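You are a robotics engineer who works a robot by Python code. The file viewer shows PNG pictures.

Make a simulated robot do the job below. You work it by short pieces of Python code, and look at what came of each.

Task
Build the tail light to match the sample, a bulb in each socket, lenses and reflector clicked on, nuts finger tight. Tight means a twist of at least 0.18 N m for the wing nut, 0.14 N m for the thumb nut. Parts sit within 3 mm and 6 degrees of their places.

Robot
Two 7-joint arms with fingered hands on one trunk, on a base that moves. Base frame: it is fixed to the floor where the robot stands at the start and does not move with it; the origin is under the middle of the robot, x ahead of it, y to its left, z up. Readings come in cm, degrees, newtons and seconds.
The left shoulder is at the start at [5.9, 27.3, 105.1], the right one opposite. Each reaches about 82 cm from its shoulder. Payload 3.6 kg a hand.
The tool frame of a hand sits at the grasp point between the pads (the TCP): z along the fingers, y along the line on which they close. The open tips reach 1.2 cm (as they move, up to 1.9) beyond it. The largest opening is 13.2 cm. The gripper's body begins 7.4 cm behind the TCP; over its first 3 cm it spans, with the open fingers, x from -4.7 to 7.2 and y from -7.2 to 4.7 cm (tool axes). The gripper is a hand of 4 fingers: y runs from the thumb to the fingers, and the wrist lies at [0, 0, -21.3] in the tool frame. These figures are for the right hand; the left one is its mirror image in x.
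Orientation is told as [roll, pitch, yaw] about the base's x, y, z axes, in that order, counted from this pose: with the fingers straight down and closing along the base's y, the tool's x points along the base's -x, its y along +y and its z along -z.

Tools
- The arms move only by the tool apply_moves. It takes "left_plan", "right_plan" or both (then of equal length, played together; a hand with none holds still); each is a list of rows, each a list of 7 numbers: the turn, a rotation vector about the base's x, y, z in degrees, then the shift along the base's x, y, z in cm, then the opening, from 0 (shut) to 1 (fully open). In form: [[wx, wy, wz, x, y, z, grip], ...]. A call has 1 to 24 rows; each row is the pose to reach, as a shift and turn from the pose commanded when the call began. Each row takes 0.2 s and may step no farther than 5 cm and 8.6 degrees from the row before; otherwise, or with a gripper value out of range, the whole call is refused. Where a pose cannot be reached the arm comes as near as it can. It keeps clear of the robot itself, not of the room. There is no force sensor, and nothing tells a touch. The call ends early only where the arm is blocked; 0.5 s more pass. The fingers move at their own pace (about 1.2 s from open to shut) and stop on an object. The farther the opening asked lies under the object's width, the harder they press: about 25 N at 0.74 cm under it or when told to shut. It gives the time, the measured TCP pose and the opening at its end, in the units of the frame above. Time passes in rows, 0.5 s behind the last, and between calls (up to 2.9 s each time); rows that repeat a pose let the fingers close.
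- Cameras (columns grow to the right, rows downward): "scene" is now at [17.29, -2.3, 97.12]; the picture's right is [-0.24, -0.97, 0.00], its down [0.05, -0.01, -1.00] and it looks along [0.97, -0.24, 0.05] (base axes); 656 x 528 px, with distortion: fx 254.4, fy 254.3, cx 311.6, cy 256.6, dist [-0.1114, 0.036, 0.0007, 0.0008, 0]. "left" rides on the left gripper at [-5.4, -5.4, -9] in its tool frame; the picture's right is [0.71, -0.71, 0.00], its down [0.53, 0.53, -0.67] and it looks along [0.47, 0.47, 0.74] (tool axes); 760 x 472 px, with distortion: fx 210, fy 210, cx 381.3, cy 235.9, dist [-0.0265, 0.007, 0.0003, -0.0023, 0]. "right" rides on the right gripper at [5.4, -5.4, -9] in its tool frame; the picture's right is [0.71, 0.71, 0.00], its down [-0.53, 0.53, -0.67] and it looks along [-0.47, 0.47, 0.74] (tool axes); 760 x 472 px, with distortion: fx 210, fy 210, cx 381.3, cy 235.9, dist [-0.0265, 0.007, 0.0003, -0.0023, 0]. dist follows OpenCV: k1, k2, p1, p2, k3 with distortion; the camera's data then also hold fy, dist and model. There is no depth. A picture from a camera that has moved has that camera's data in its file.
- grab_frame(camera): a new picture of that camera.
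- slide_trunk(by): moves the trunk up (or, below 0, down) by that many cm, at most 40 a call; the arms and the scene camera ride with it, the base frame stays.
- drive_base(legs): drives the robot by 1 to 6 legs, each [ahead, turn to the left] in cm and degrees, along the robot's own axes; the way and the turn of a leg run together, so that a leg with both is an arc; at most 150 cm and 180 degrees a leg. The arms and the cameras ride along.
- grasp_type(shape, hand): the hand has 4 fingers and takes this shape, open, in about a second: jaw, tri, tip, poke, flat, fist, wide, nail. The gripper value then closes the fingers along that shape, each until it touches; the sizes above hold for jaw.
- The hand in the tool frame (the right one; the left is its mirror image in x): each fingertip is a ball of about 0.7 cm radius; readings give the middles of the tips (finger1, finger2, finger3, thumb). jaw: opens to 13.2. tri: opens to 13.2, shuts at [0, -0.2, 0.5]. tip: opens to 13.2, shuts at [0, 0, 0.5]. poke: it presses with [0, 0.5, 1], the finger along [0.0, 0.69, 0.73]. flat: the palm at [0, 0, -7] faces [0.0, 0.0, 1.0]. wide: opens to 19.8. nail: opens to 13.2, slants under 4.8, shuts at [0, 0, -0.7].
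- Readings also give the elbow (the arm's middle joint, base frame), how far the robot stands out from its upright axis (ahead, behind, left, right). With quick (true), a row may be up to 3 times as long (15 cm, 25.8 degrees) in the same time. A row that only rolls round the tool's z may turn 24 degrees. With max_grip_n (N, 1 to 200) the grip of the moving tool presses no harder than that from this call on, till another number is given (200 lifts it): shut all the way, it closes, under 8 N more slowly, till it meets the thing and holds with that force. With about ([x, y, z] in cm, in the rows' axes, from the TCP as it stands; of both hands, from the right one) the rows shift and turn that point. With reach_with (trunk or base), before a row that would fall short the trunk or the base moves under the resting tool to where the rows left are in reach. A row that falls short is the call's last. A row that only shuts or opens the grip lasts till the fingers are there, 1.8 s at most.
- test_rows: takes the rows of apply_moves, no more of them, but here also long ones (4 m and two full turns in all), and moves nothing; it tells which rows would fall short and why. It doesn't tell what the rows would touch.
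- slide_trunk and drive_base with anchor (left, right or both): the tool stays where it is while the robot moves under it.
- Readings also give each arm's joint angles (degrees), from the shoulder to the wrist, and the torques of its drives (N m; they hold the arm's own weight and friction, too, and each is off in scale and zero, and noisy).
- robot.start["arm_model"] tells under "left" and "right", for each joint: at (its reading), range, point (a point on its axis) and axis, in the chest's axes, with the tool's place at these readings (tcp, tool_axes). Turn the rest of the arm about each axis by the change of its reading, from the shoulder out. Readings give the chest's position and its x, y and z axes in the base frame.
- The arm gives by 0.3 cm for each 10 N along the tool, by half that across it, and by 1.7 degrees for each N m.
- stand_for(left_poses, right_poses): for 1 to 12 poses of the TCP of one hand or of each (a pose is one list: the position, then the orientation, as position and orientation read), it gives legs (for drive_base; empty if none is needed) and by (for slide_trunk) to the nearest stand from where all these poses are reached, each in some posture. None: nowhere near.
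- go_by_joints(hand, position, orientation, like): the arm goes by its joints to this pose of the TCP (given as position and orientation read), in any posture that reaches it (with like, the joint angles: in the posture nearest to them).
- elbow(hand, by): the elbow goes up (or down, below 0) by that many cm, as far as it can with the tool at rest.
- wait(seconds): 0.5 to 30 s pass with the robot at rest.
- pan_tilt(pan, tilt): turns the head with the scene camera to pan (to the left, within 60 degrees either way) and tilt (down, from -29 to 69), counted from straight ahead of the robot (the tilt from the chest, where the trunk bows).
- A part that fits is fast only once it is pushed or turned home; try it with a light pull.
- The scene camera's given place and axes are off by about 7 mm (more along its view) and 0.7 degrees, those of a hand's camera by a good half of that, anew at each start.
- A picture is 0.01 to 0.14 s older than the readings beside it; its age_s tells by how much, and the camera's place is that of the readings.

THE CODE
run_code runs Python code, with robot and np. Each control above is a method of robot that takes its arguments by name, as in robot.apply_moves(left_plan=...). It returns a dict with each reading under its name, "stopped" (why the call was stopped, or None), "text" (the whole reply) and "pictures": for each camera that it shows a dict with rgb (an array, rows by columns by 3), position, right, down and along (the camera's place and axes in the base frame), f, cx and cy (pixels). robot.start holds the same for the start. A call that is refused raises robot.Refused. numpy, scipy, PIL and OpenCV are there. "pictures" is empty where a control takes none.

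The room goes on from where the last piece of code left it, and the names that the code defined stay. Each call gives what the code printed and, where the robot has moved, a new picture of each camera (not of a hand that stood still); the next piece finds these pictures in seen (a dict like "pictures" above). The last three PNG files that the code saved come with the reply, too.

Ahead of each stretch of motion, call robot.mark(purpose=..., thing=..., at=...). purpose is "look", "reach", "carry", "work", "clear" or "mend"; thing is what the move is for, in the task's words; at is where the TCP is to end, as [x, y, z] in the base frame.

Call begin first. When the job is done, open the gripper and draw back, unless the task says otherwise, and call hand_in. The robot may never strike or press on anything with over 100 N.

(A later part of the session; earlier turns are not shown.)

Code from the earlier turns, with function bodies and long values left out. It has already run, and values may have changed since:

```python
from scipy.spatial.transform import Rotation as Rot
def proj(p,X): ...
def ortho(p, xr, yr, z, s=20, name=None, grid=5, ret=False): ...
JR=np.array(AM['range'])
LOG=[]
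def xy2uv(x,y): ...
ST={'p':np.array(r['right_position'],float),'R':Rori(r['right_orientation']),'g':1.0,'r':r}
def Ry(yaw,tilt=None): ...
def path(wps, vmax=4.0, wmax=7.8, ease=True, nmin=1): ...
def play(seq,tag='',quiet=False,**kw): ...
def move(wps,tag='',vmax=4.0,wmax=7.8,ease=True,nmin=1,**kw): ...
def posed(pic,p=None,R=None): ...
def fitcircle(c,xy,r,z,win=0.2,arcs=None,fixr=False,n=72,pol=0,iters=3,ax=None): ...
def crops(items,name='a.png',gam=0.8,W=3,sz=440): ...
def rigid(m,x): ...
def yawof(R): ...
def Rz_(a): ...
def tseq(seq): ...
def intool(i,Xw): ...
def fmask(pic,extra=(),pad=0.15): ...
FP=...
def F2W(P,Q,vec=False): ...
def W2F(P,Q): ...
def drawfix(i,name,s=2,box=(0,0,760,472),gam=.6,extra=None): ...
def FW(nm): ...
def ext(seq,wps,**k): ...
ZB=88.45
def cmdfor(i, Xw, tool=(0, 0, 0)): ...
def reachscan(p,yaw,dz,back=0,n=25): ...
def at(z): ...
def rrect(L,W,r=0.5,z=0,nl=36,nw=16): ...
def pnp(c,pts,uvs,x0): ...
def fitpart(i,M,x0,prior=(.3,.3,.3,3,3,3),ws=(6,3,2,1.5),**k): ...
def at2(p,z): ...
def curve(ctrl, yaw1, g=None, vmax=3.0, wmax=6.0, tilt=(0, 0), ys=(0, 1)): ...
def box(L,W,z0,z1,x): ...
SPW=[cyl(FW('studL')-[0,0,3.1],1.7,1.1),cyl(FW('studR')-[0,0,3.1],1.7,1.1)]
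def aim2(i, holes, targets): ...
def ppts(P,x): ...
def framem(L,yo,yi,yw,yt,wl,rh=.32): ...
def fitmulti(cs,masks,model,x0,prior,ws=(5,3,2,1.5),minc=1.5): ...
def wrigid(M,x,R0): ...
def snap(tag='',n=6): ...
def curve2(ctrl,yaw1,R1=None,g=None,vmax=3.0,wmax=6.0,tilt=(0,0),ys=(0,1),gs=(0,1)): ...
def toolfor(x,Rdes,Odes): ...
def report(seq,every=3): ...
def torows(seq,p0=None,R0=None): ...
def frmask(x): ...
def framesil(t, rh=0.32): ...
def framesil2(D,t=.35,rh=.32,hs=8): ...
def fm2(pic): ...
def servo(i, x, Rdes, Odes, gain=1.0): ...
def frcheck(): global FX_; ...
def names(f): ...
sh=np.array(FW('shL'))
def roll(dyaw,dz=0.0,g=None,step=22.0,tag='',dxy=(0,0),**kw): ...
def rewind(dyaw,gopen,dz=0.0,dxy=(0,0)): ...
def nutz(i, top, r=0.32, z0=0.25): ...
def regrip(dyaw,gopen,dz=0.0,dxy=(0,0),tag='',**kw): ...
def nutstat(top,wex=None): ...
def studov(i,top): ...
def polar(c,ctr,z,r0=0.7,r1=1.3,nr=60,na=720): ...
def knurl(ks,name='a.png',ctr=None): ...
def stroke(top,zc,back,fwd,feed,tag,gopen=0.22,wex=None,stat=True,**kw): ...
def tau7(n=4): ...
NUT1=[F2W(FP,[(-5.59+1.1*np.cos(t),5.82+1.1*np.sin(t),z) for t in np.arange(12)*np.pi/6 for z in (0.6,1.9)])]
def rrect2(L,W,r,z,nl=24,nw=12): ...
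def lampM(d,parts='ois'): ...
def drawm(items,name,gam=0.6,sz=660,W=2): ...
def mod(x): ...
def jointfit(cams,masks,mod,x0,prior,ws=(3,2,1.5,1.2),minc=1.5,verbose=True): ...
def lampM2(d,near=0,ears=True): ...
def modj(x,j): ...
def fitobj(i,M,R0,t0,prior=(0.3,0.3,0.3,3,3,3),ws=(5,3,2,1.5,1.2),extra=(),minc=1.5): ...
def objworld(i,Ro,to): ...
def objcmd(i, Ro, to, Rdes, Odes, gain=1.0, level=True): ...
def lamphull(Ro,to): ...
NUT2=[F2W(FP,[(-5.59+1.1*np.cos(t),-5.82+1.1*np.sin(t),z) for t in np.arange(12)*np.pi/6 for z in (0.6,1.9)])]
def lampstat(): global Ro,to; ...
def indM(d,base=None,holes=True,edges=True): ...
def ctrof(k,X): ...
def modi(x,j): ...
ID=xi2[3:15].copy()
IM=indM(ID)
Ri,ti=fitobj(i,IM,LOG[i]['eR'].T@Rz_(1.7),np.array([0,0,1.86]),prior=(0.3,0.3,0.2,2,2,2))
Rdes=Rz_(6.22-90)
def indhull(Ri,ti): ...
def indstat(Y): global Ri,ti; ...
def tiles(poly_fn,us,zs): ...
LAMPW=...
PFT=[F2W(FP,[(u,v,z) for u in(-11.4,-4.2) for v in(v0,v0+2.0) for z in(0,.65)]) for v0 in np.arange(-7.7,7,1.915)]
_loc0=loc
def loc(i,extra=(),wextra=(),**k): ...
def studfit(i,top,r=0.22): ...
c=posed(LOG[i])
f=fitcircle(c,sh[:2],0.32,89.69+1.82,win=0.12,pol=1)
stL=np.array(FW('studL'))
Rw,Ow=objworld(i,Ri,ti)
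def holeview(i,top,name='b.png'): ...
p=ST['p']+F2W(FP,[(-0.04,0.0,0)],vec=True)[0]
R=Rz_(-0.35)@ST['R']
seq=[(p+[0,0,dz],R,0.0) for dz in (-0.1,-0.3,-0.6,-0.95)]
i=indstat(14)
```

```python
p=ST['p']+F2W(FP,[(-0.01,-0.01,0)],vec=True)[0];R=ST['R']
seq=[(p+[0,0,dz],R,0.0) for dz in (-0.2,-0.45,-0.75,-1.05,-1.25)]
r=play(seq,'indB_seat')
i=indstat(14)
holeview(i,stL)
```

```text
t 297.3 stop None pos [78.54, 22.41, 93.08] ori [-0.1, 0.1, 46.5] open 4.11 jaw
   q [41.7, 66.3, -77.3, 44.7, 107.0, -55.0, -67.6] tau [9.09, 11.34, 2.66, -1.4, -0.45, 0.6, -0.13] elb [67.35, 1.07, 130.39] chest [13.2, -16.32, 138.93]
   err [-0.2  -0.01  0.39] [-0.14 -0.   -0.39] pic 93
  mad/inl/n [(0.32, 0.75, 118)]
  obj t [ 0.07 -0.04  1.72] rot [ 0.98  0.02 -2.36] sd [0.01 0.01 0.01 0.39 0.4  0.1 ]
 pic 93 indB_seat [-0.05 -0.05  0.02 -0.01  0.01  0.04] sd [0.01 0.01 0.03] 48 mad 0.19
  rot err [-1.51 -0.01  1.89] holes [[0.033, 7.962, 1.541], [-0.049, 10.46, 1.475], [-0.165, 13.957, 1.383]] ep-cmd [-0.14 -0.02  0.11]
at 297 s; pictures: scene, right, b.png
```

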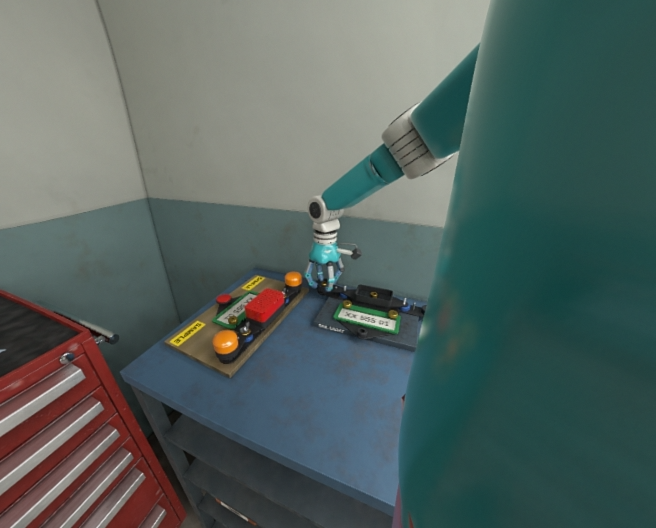

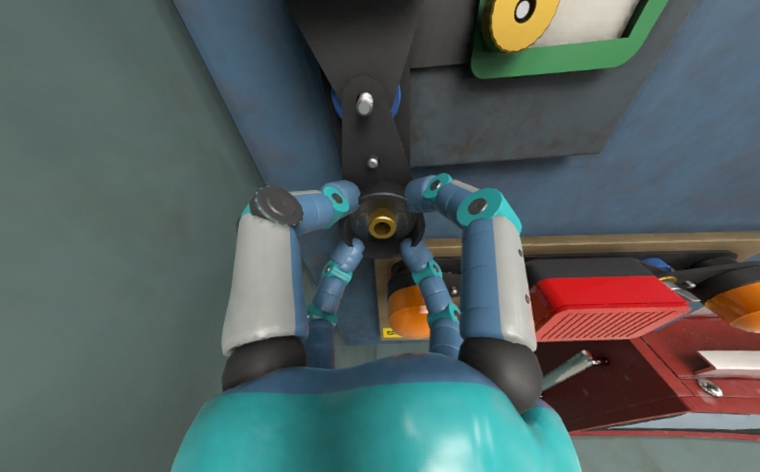

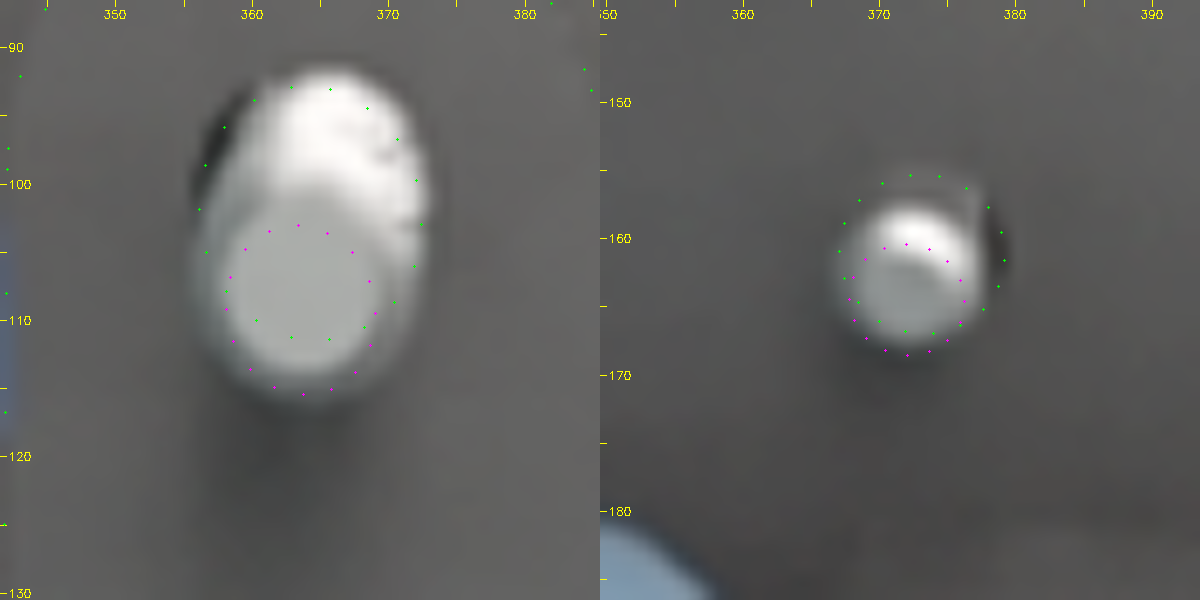

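```python
print(ST['r']['right_fingertips'])
p0=ST['p'].copy();R0=ST['R'].copy()
pre=[(p0+[0,0,0.03],R0,0.45),(p0+[0,0,0.3],R0,0.45),(p0+[0,0,1.2],R0,0.45),(p0+[0,-0.2,2.6],R0,0.45)]
robot.mark(purpose='clear',thing='first indicator',at=[float(v) for v in pre[-1][0]])
r=play(pre,'indB_rel')
i=len(LOG)-1
Ri=LOG[i]['eR'].T@Rz_(1.5)@Rdes;ti=intool(i,F2W(FP,[(-0.1,14,1.33)])[0])
i=indstat(14)
c=posed(LOG[i]);Rw,Ow=objworld(i,Ri,ti)
drawm([(i,(381,150),110,[IM[0]@Rw.T+Ow])],'a.png',W=1,sz=900)
```

```text
[[2.52, -0.01, 0.41], [0.01, 2.51, 0.35], [-2.49, 0.04, 0.39], [0.04, -2.46, 0.35]]
t 299.4 stop None pos [78.7, 22.15, 95.36] ori [-0.1, 0.2, 46.8] open 5.94 jaw
   q [43.7, 71.1, -79.9, 51.5, 107.4, -54.8, -64.8] tau [8.65, 11.31, 3.62, -1.53, 0.08, -0.17, -0.09] elb [68.64, 0.42, 133.0] chest [13.09, -16.34, 139.07]
   err [-0.04 -0.07  0.07] [-0.21  0.06 -0.09] pic 94
  mad/inl/n [(0.25, 0.77, 172)]
  obj t [-0.11  0.09  4.08] rot [1.27 0.81 1.12] sd [0.01 0.01 0.01 0.37 0.38 0.09]
 pic 94 indB_rel [-0.04 -0.03 -0.02  0.04 -0.03  0.03] sd [0.02 0.02 0.03] 50 mad 0.28
  rot err [-1.43 -0.39  0.41] holes [[0.01, 7.937, 1.541], [-0.008, 10.436, 1.477], [-0.032, 13.935, 1.388]] ep-cmd [-0.05 -0.05 -0.13]
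at 299 s; pictures: scene, right, a.png
```

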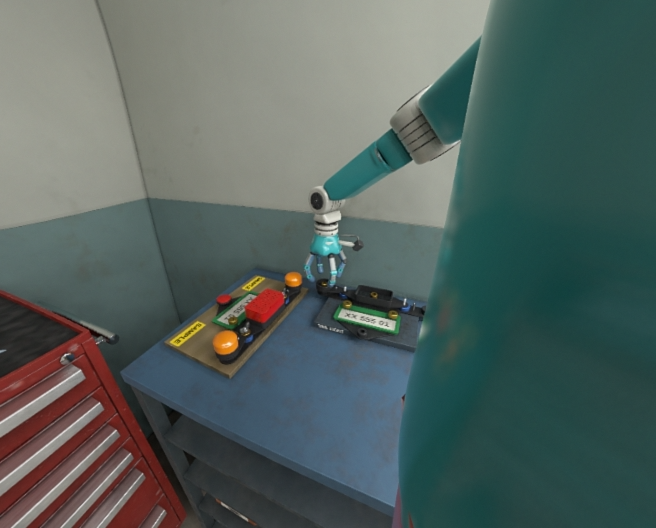

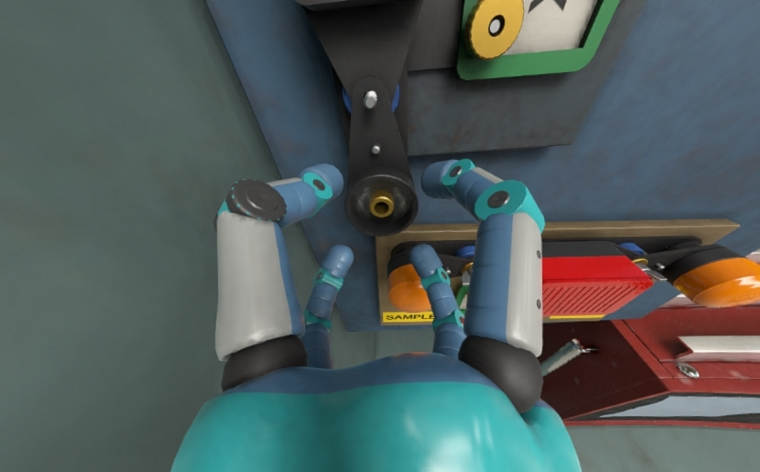

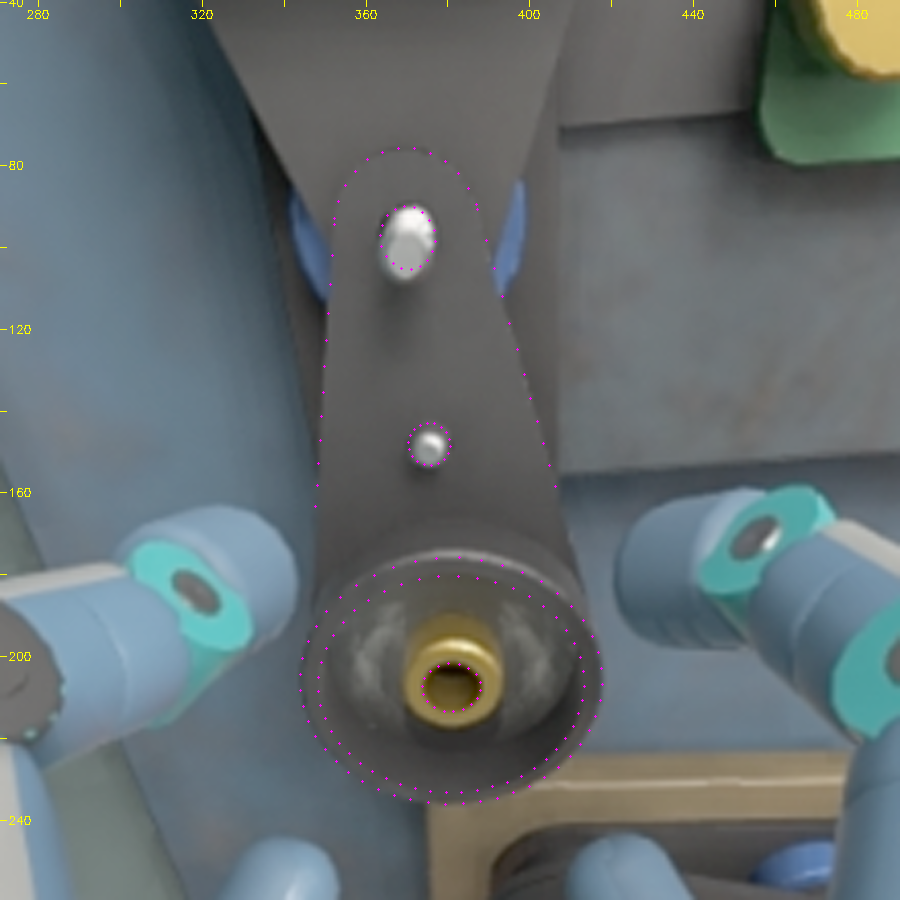

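```python
ks=[52,53,81,82]
cams=[posed(LOG[k]) for k in ks];ms=[fmask(LOG[k],lamphull(LOG[k]['eR'].T@Rz_(6),intool(k,[58.15,-34.75,ZB])) if k==82 else ()) for k in ks]
def moda(x,j):
    o=x[3+3*j:6+3*j]
    return rigid(indM(ID),[x[0]+o[0],x[1]+o[1],ZB-0.05+o[2],0,0,x[2]])
x0=np.r_[49.2,-24.3,-74.5,np.zeros(12)]
xa,sd=jointfit(cams,ms,moda,x0,np.r_[0.5,0.5,5,np.full(12,0.06)],ws=(6,4,3,2,1.5));print(xa)
drawm([(k,ctrof(k,[49.8,-26.5,89]),55,[moda(xa,ks.index(k))[0]]) for k in ks],'a.png')
print(JR)
for yw in (61,151,-29):
    for z in (90.2,94):
        print(yw,z,reachscan(np.array([xa[0],xa[1],z]),yw,0))
```

```text
mad/inl/n [(0.51, 0.57, 167), (0.41, 0.62, 171), (0.37, 0.65, 78), (0.13, 0.75, 8)]
[ 48.96 -24.45 -70.22  -0.03  -0.     0.03  -0.15   0.02  -0.05   0.06  -0.3    0.06   0.01  -0.    -0.24]
[[ -66.  170.]
 [ -23.  147.]
 [-147.  147.]
 [   2.  144.]
 [-164.  164.]
 [-115.  115.]
 [-172.  172.]]
61 90.2 [  17.   69. -132.  131.  154.   64. -121.   10.]
61 94 [  22.   72. -139.  138.  151.   68. -120.    6.]
151 90.2 [-27.  77. -77. 131. 164.  53. 116.   0.]
151 94 [  20.   73. -136.  138.  152.   67.  148.    6.]
-29 90.2 [  20.   67. -135.  130.  154.   65.  -28.   10.]
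-29 94 [   5.   80. -118.  139.  154.   62.  -43.    5.]
at 299 s; pictures: a.png
```

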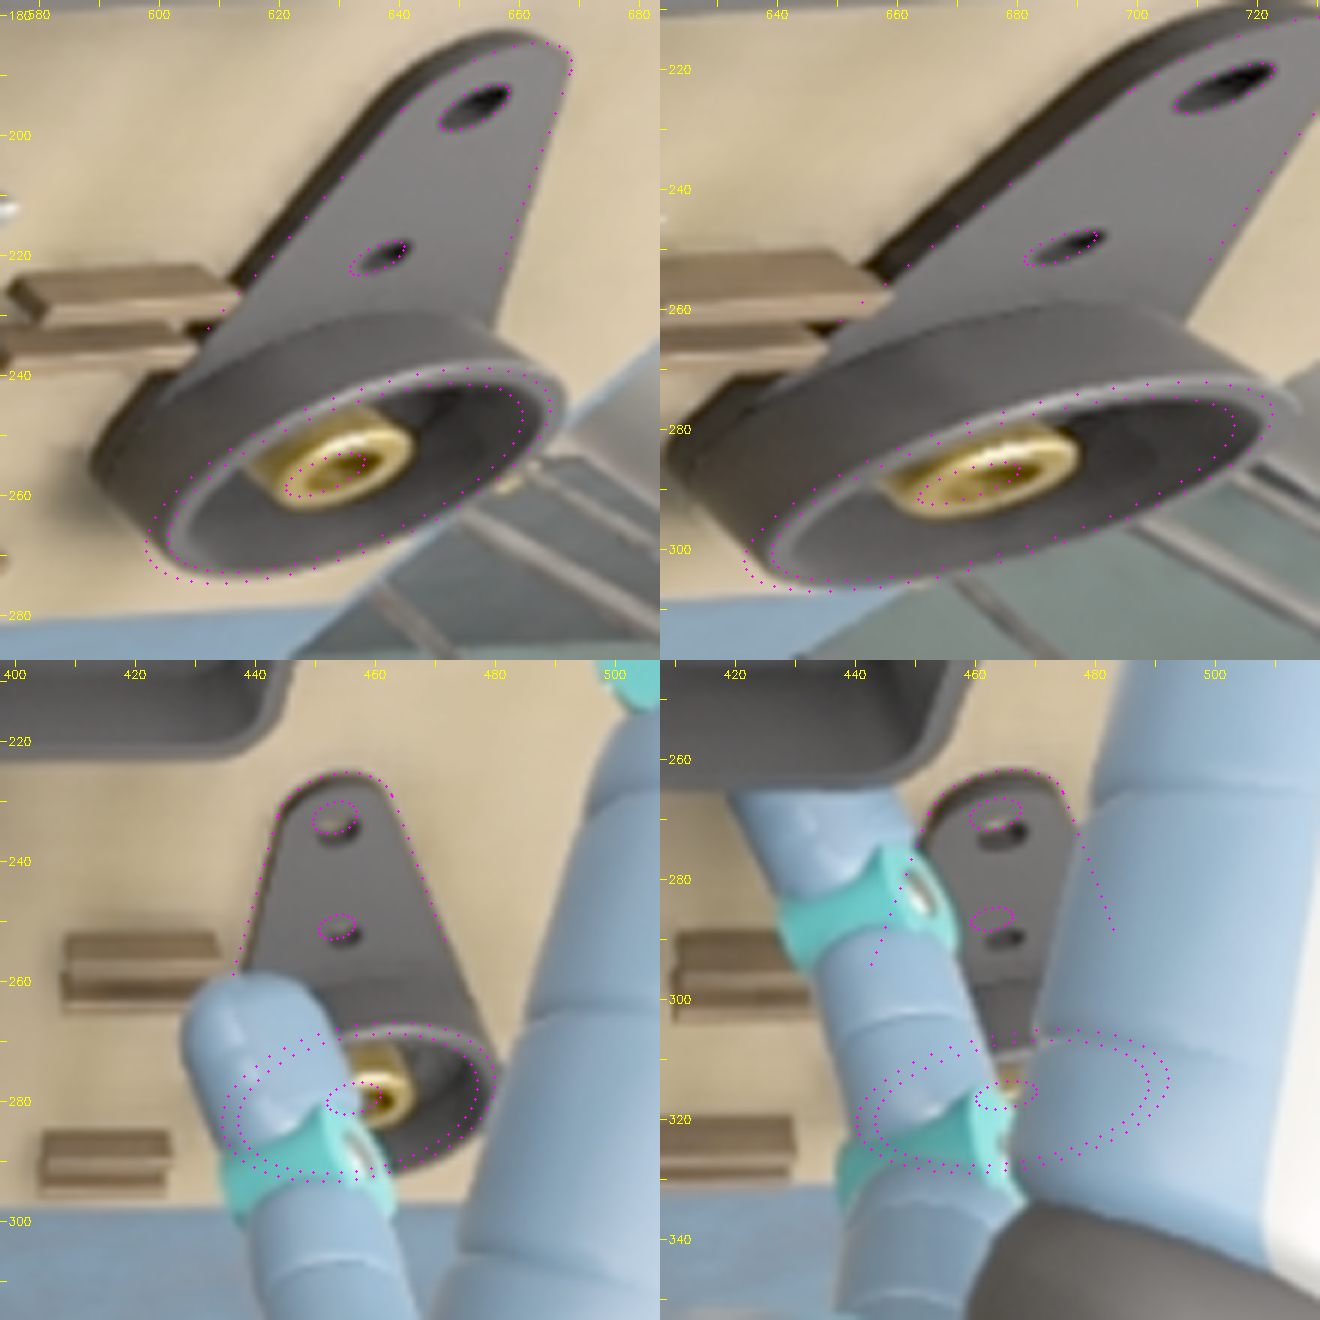

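```python
p0=ST['p'].copy();R0=ST['R'].copy();y0=yawof(R0)
pt=np.array([48.85,-24.6,93.0]);yA=65
s2=curve2([p0+np.array([-3,-2,4]),np.array([66,0,99]),np.array([62,-25,96]),pt+np.array([2,0,1.5]),pt],yA-y0,R1=Ry(yA),g=0.44,vmax=4.0,wmax=8,ys=(0.03,0.9))
report(s2,2)
for s in s2[::2]: print(s[0].round(1))
print(tseq(ext(s2,[(np.r_[pt[:2],90.1],Ry(yA),0.44)])))
```

```text
rows 16 test True maxstep [ 6.  8.  2. 15. 18.  8. 14.] wall [42.7 47. ] ikerr 0.01
[[  44.   75.  -81.   59.  106.  -53.  -61.    0.   69.   -1.  134.]
 [  40.   89.  -84.   86.   98.  -45.  -49.    0.   72.   -6.  139.]
 [  36.   98.  -87.  104.   87.  -37.  -38.    0.   72.  -10.  142.]
 [  30.  104.  -91.  117.   70.  -30.  -24.    0.   72.  -13.  145.]
 [  21.  106.  -94.  127.   41.  -26.   -1.    0.   72.  -14.  145.]
 [  10.  105.  -96.  134.    7.  -29.   25.    0.   72.  -15.  144.]
 [  -2.   98.  -99.  137.  -16.  -40.   38.    0.   73.  -17.  141.]
 [  -8.   85. -101.  137.  -24.  -55.   36.    0.   72.  -19.  134.]
 [  -8.   81. -101.  137.  -23.  -59.   35.    0.   72.  -19.  132.]]
[77.7 21.  96.3]
[74.  14.4 97.7]
[70.8  7.3 97.9]
[67.7  0.2 97.7]
[64.6 -6.9 97.3]
[ 61.  -13.8  96.5]
[ 56.7 -20.1  95.4]
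[ 50.6 -24.4  93.8]
True
at 299 s; pictures: scene
```

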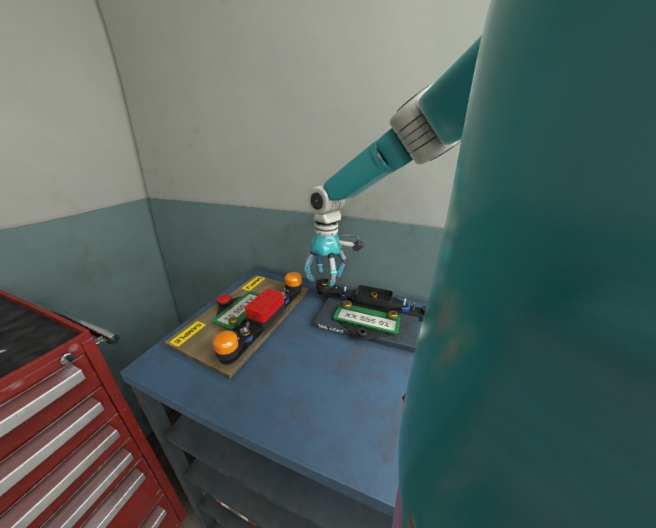

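```python
robot.mark(purpose='reach',thing='second indicator',at=[48.85,-24.6,90.2])
r=play(s2,'indA_hover',max_grip_n=5)
i=len(LOG)-1
Ri=LOG[i]['eR'].T@Rz_(-69.5);ti=intool(i,[48.8,-24.6,ZB-0.05])
Ri,ti=fitobj(i,IM,Ri,ti,prior=(0.5,0.5,0.15,0.3,0.3,4),ws=(10,6,4,3,2,1.5,1.2))
Rw,Ow=objworld(i,Ri,ti);print(Rot.from_matrix(Rw).as_rotvec(degrees=True),Ow)
drawm([(i,(381,160),150,[IM[0]@Rw.T+Ow])],'a.png',W=1,sz=900)
ortho(posed(LOG[i]),(42,60),(-34,-16),89.2,s=50,name='b.png',grid=1)
```

```text
t 303.0 stop None pos [48.9, -24.63, 93.32] ori [-0.2, -0.1, 64.9] open 5.81 jaw
   q [-10.2, 81.0, -100.0, 137.6, -23.1, -59.0, 34.6] tau [-2.55, 8.29, -1.43, 3.51, 0.13, 0.02, -0.04] elb [71.74, -19.6, 132.03] chest [13.15, -16.22, 139.12]
   err [ 0.05 -0.03  0.32] [ 0.01 -0.22 -0.1 ] pic 95
  mad/inl/n [(0.16, 0.88, 177)]
  obj t [0.11 0.21 4.71] rot [ 0.25  0.11 -1.33] sd [0.01 0.01 0.01 0.27 0.23 0.07]
[ -0.07  -0.28 -68.17] [ 48.68 -24.56  88.35]
at 303 s; pictures: scene, right, a.png, b.png
```

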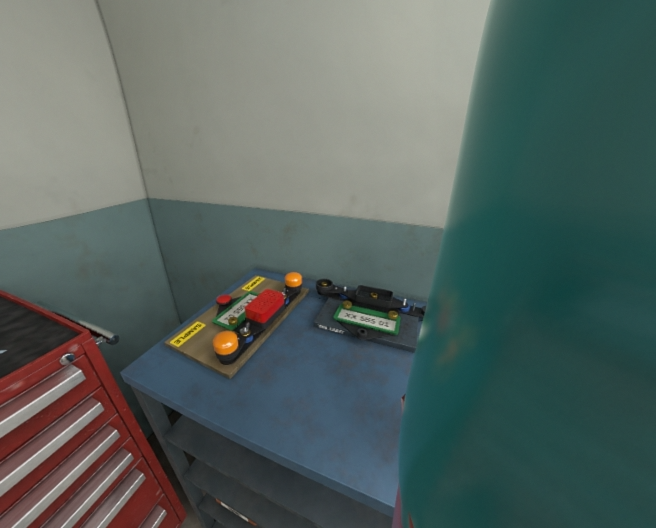

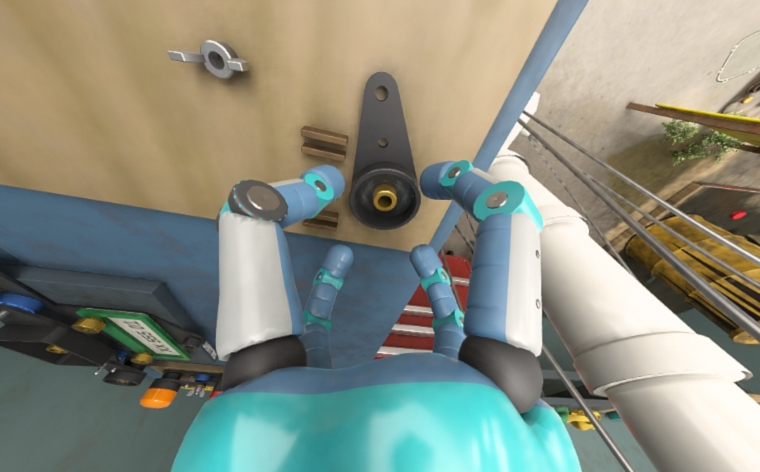

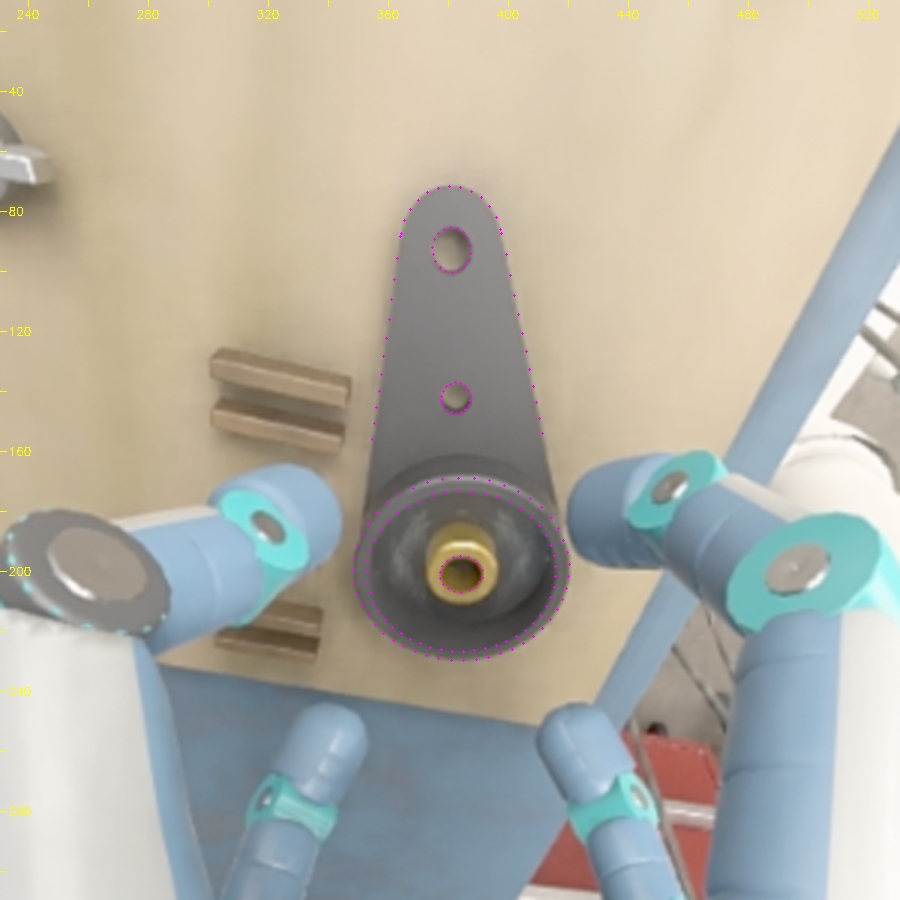

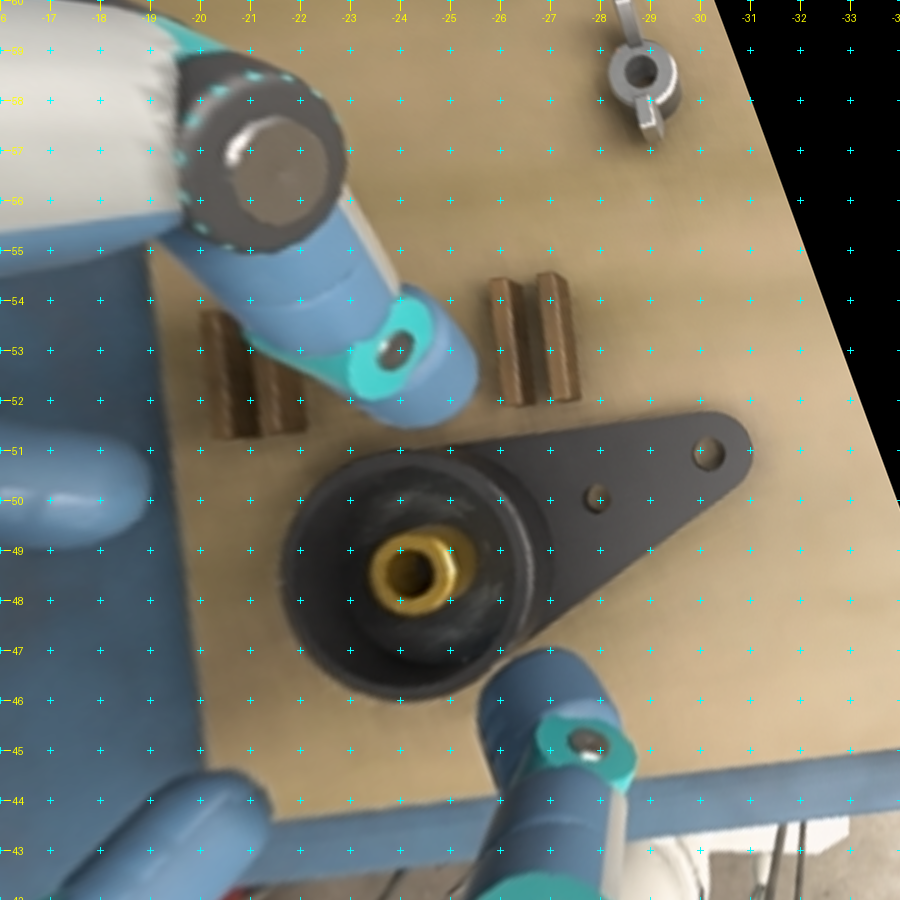

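```python
p=cmdfor(95,Ow,tool=(0,0,1.88));print(p)
R=Ry(83)
seq=path([(np.r_[p[:2],91.3],R,0.43),(p,R,0.43)],vmax=1.2,wmax=7)
seq+= [(p.copy(),R.copy(),0.0)]
assert tseq(seq)
r=play(seq,'indA_grip',max_grip_n=5)
print(r['right_fingertips'])
i=len(LOG)-1
Ri,ti=fitobj(i,IM,LOG[i]['eR'].T@Rz_(-68.2),np.array([0,0,1.85]),prior=(0.3,0.3,0.2,2,2,3),ws=(8,5,3,2,1.5,1.2))
Rw,Ow=objworld(i,Ri,ti);print(Rot.from_matrix(Rw).as_rotvec(degrees=True),Ow)
drawm([(i,(381,170),130,[IM[0]@Rw.T+Ow])],'a.png',W=1,sz=900)
```

```text
[ 48.62 -24.61  90.17]
t 305.4 stop None pos [48.49, -24.66, 90.55] ori [-0.2, 0.0, 83.2] open 4.38 jaw
   q [-4.9, 75.9, -104.7, 132.0, -22.2, -58.8, 19.5] tau [-2.29, 9.01, -1.51, 3.02, -0.03, -0.1, 0.0] elb [70.65, -18.57, 129.18] chest [13.14, -16.23, 139.16]
   err [-0.13 -0.05  0.38] [-0.02 -0.2   0.2 ] pic 96
[[2.72, -0.02, 0.58], [0.06, 2.88, 0.6], [-3.09, -0.02, 0.54], [0.0, -2.85, 0.49]]
  mad/inl/n [(0.28, 0.81, 134)]
  obj t [-0.1  -0.09  1.8 ] rot [-0.01  1.58 -1.07] sd [0.01 0.01 0.01 0.35 0.32 0.12]
[ -1.5   -0.75 -67.13] [ 48.67 -24.47  88.48]
at 305 s; pictures: scene, right, a.png
```

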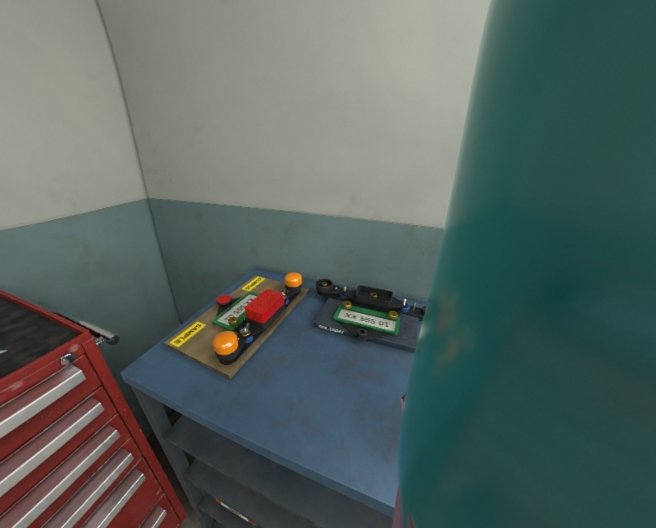

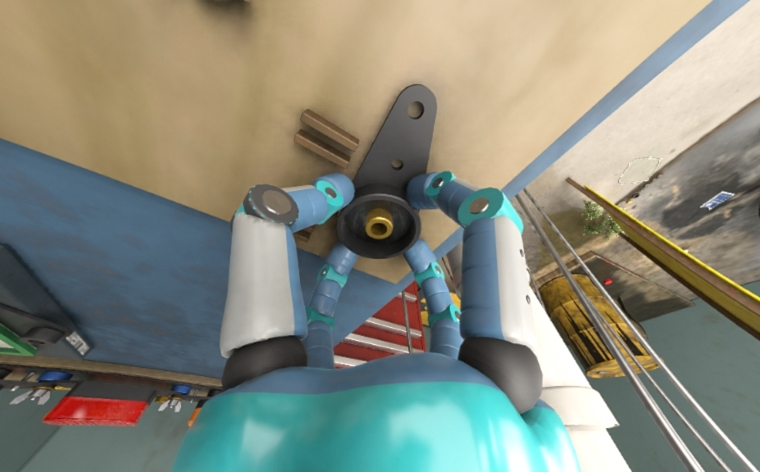

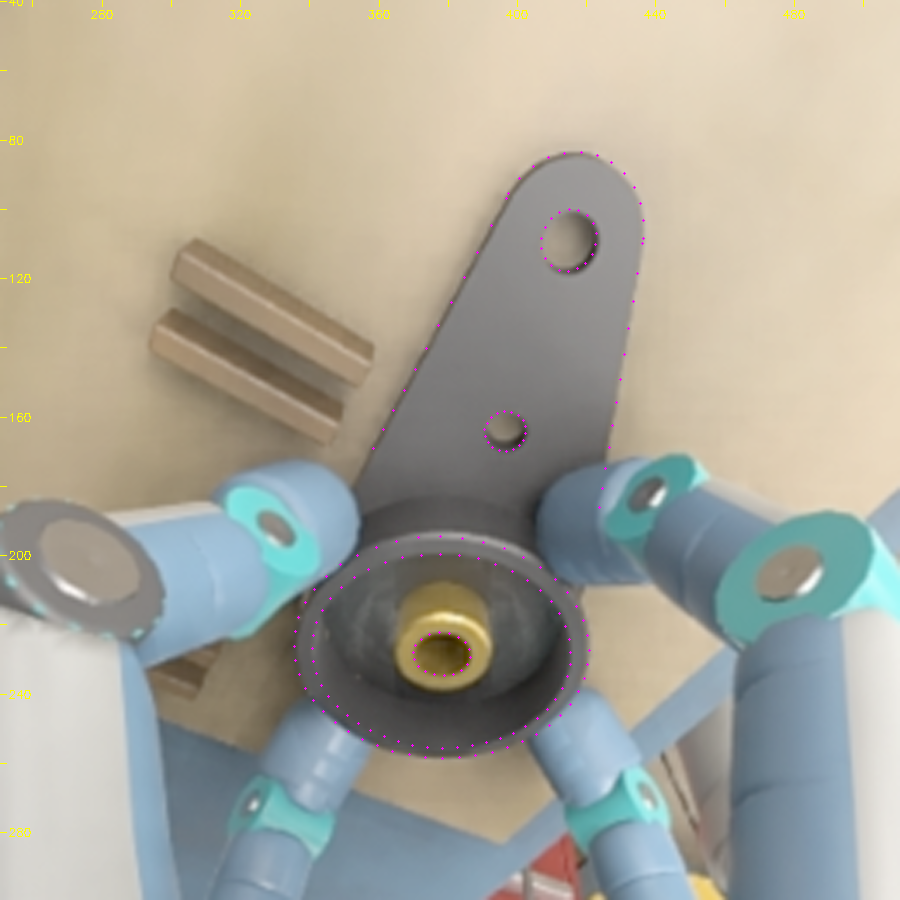

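```python
p0=ST['p'].copy();R0=ST['R'].copy();y0=yawof(R0)
Rdes=Rz_(6.22+90);Od=F2W(FP,[(0,-14,3.12+1.0)])[0]
y1=yawof(Rdes@Ri.T);R1=Ry(y1);p1=Od-R1@ti;print(p1,y1)
sv=dict(ST)
pre=[(p0+[0,0,0.4],R0,0.0),(p0+[0,0,1.3],R0,0.0),(p0+[0.3,0,2.6],Rz_(-4)@R0,0.0)]
ST.update(p=pre[-1][0].copy(),R=pre[-1][1].copy())
s2=curve2([p0+np.array([3,0,5.5]),np.array([60,-20,96.5]),np.array([68,-9,98]),p1+np.array([-2,0,2.5]),p1],y1-(y0-4),R1=R1,g=0.0,vmax=3.7,wmax=8.4,ys=(0.0,0.99))
ST.update(sv);seq=pre+s2;report(seq,3);print(len(s2))
print([round(float(xy2uv(*(s[0]+s[1]@(Ri@np.array([7,0,0])+ti))[:2])[1]),1) for s in seq])
print([s[0].round(1).tolist() for s in seq[::3]])
```

```text
[81.89 -5.4  95.62] -113.54680158809488
rows 27 test True maxstep [ 2.  3.  2.  4. 19.  4. 10.] wall [42.4 48.4] ikerr 0.01
[[  -5.   76. -105.  132.  -22.  -58.   20.    0.   71.  -18.  129.]
 [  -7.   81. -103.  137.  -24.  -58.   27.    0.   72.  -19.  132.]
 [ -10.   89.  -97.  138.  -22.  -51.   50.    0.   72.  -19.  136.]
 [ -10.   97.  -91.  137.  -17.  -41.   73.    0.   73.  -18.  141.]
 [  -7.  105.  -86.  134.   -6.  -29.   93.    0.   72.  -17.  144.]
 [  -2.  109.  -83.  126.   15.  -18.  101.    0.   72.  -16.  147.]
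 [   4.  110.  -83.  115.   64.  -12.   80.    0.   72.  -15.  147.]
 [   8.  107.  -82.  103.  106.  -16.   63.    0.   72.  -15.  146.]
 [   9.  104.  -81.   92.  123.  -21.   70.    0.   72.  -14.  144.]
 [  10.  101.  -82.   88.  127.  -22.   77.    0.   73.  -14.  143.]]
24
[9.3, 9.3, 9.1, 9.0, 8.7, 8.7, 8.9, 9.2, 9.7, 10.5, 11.4, 12.5, 13.9, 15.4, 17.1, 19.0, 21.1, 23.2, 25.6, 27.9, 30.4, 32.8, 35.2, 37.4, 39.5, 41.4, 42.2]
[[48.6, -24.6, 90.6], [49.2, -24.6, 93.1], [52.1, -23.5, 94.6], [56.1, -21.0, 95.7], [60.9, -17.5, 96.5], [66.3, -13.5, 97.1], [71.7, -9.8, 97.4], [76.8, -7.1, 97.2], [80.7, -5.6, 96.4]]
at 305 s; pictures: scene
```

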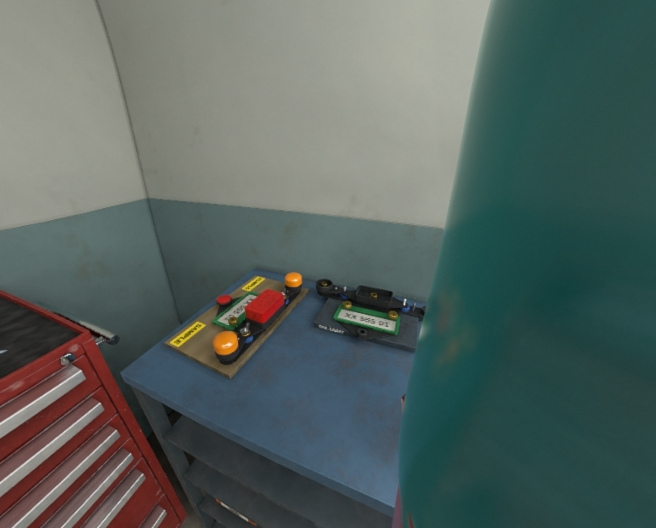

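```python
robot.mark(purpose='carry',thing='second indicator',at=[float(p1[0]),float(p1[1]),92.8])
r=play(pre,'indA_lift')
i=len(LOG)-1
Ri2,ti2=fitobj(i,IM,Ri,ti,prior=(0.3,0.3,0.2,2,2,3))
if np.linalg.norm(ti2-ti)<0.4:
    Ri,ti=Ri2,ti2
    r=play(s2,'indA_over')
    INDL=[F2W(FP,[(2.45*np.cos(t),14+2.45*np.sin(t),z) for t in np.arange(12)*np.pi/6 for z in(1.3,3.0)]),F2W(FP,[(u,v,z) for u,v in((-2.4,13.4),(2.4,13.4),(-0.85,7.1),(0.85,7.1)) for z in(1.3,1.8)])]
    WEX=SPW+PFT+NUT1+NUT2+LAMPW+INDL
    i=indstat(-14)
    stR=np.array(FW('studR'))
    holeview(i,stR);drawfix(i,'a.png',s=2)
```

```text
t 306.4 stop None pos [48.81, -24.51, 93.03] ori [0.0, 0.0, 79.0] open 4.36 jaw
   q [-6.5, 80.0, -104.1, 136.8, -23.4, -59.6, 22.3] tau [-2.36, 8.79, -1.52, 3.75, -0.03, -0.12, 0.0] elb [71.47, -18.57, 131.4] chest [13.15, -16.24, 139.16]
   err [-0.11  0.1   0.26] [0. 0. 0.] pic 97
  mad/inl/n [(0.24, 0.83, 137)]
  obj t [-0.09 -0.07  1.75] rot [-0.44 -0.66 -0.22] sd [0.01 0.01 0.01 0.4  0.33 0.11]
t 311.7 stop None pos [81.68, -5.59, 95.81] ori [-0.1, 0.1, -113.7] open 4.37 jaw
   q [4.8, 102.3, -76.0, 89.5, 125.5, -22.5, 79.1] tau [2.23, 14.74, 1.54, -1.31, -0.03, 0.03, -0.03] elb [72.95, -14.56, 143.17] chest [13.16, -16.22, 139.16]
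   err [-0.21 -0.19  0.19] [ 0.13  0.05 -0.15] pic 98
  mad/inl/n [(0.3, 0.87, 134)]
  obj t [-0.12 -0.07  1.8 ] rot [ 1.11 -0.7  -1.88] sd [0.01 0.01 0.01 0.41 0.34 0.13]
 pic 98 indA_over [-0.14 -0.    0.07  0.    0.05  0.02] sd [0.02 0.02 0.03] 45 mad 0.25
  rot err [0.6  0.56 2.05] holes [[-0.452, -8.06, 4.244], [-0.363, -10.559, 4.215], [-0.237, -14.056, 4.174]] ep-cmd [-0.24 -0.07  0.05]
at 312 s; pictures: scene, right, b.png, a.png
```

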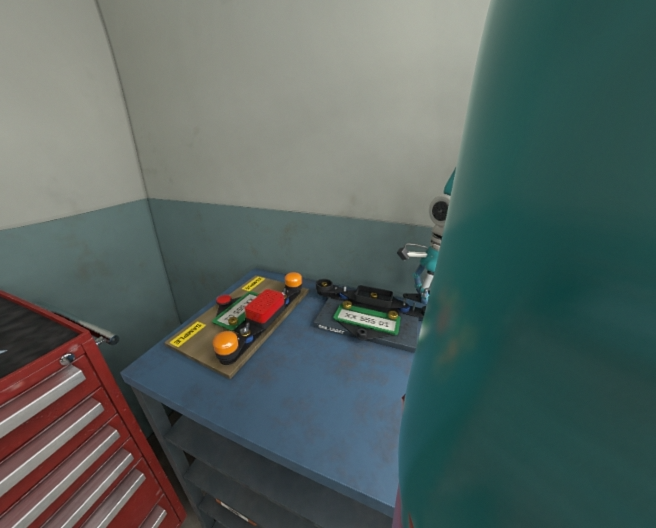

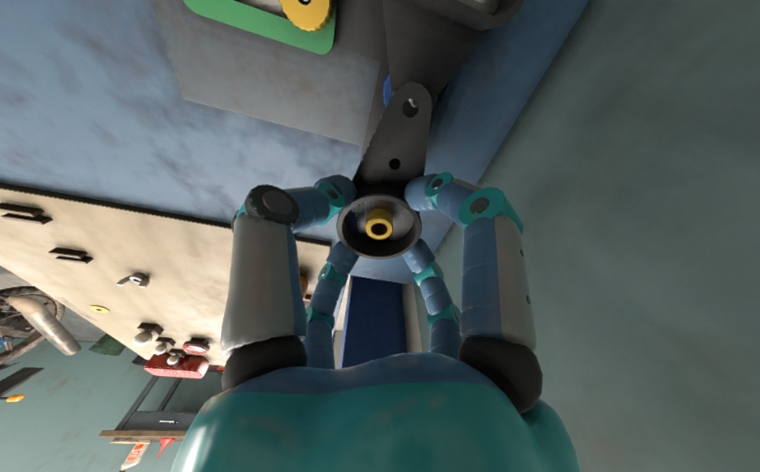

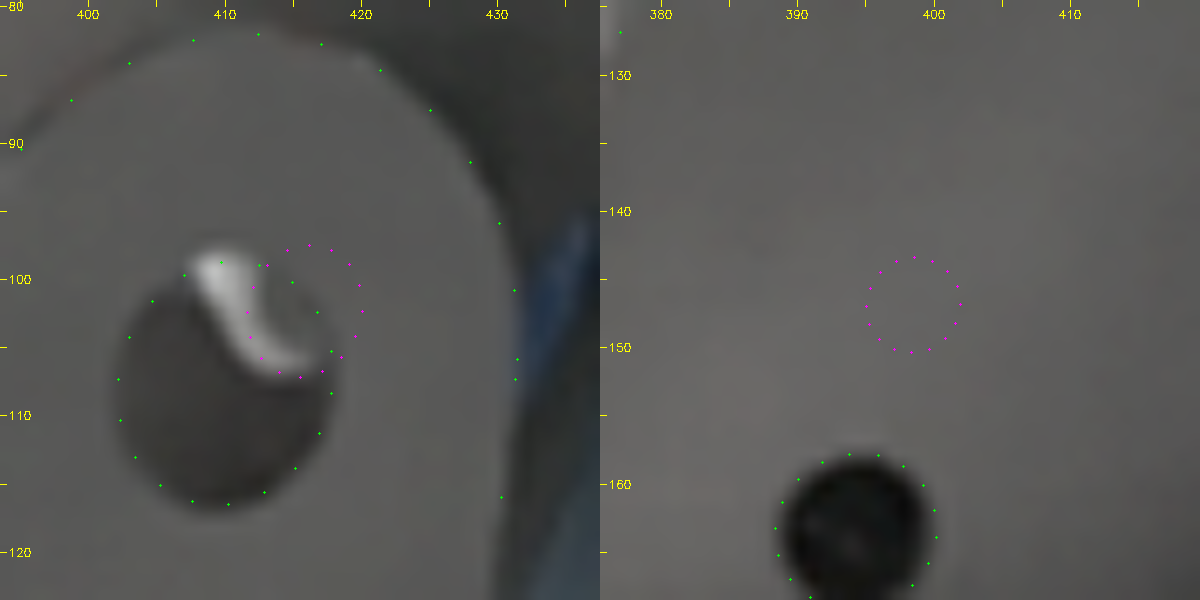

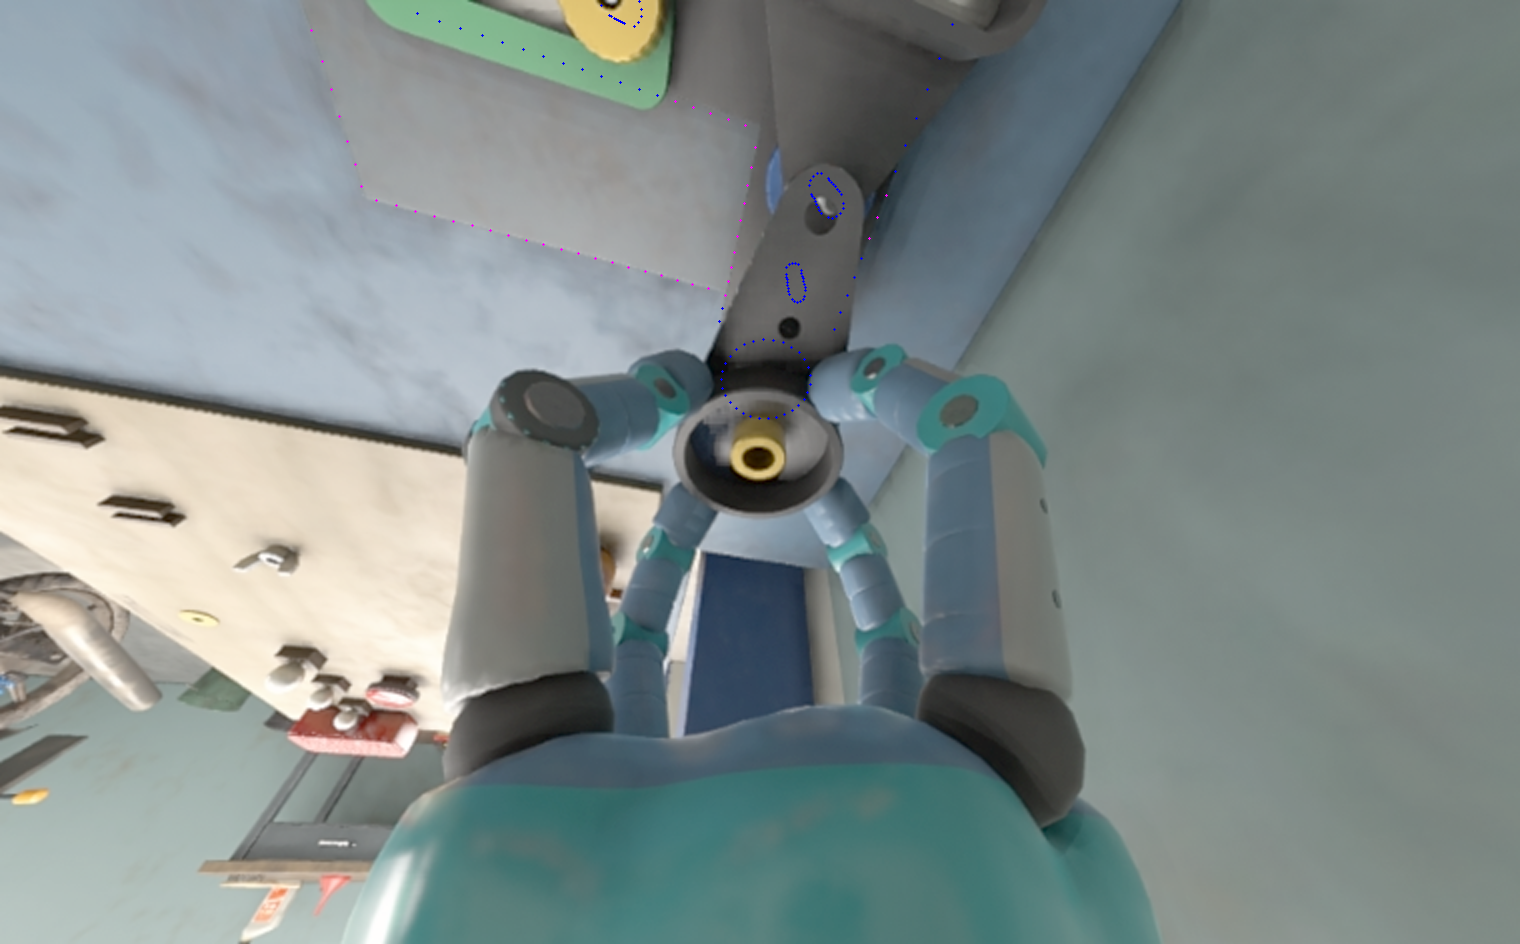

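```python
p,R=objcmd(98,Ri,ti,Rdes,F2W(FP,[(0,-13.96,3.12+0.35)])[0],gain=0.9,level=False)
r=move([(p,R,0.0)],'indA_near',vmax=0.5)
i=indstat(-14)
holeview(i,stR)
```

```text
objcmd dp [ 0.23  0.12 -0.7 ] dR [ 0.    0.   -2.05]
t 312.6 stop None pos [82.04, -5.52, 95.19] ori [0.0, -0.1, -115.3] open 4.37 jaw
   q [4.9, 100.7, -75.9, 87.4, 125.9, -23.0, 79.7] tau [1.45, 13.89, 1.72, -1.11, 0.07, 0.05, -0.07] elb [72.55, -14.37, 142.45] chest [13.15, -16.21, 139.16]
   err [-0.05 -0.23  0.28] [-0.09  0.04  0.09] pic 99
  mad/inl/n [(0.26, 0.86, 134)]
  obj t [-0.11 -0.07  1.79] rot [ 0.14  0.17 -0.12] sd [0.01 0.01 0.01 0.37 0.33 0.11]
 pic 99 indA_near [-0.   -0.    0.03  0.    0.02  0.01] sd [0.02 0.02 0.04] 40 mad 0.18
  rot err [0.71 0.57 0.43] holes [[0.134, -8.005, 3.557], [0.153, -10.505, 3.523], [0.179, -14.004, 3.476]] ep-cmd [-0.04 -0.08  0.05]
at 313 s; pictures: scene, right, b.png
```

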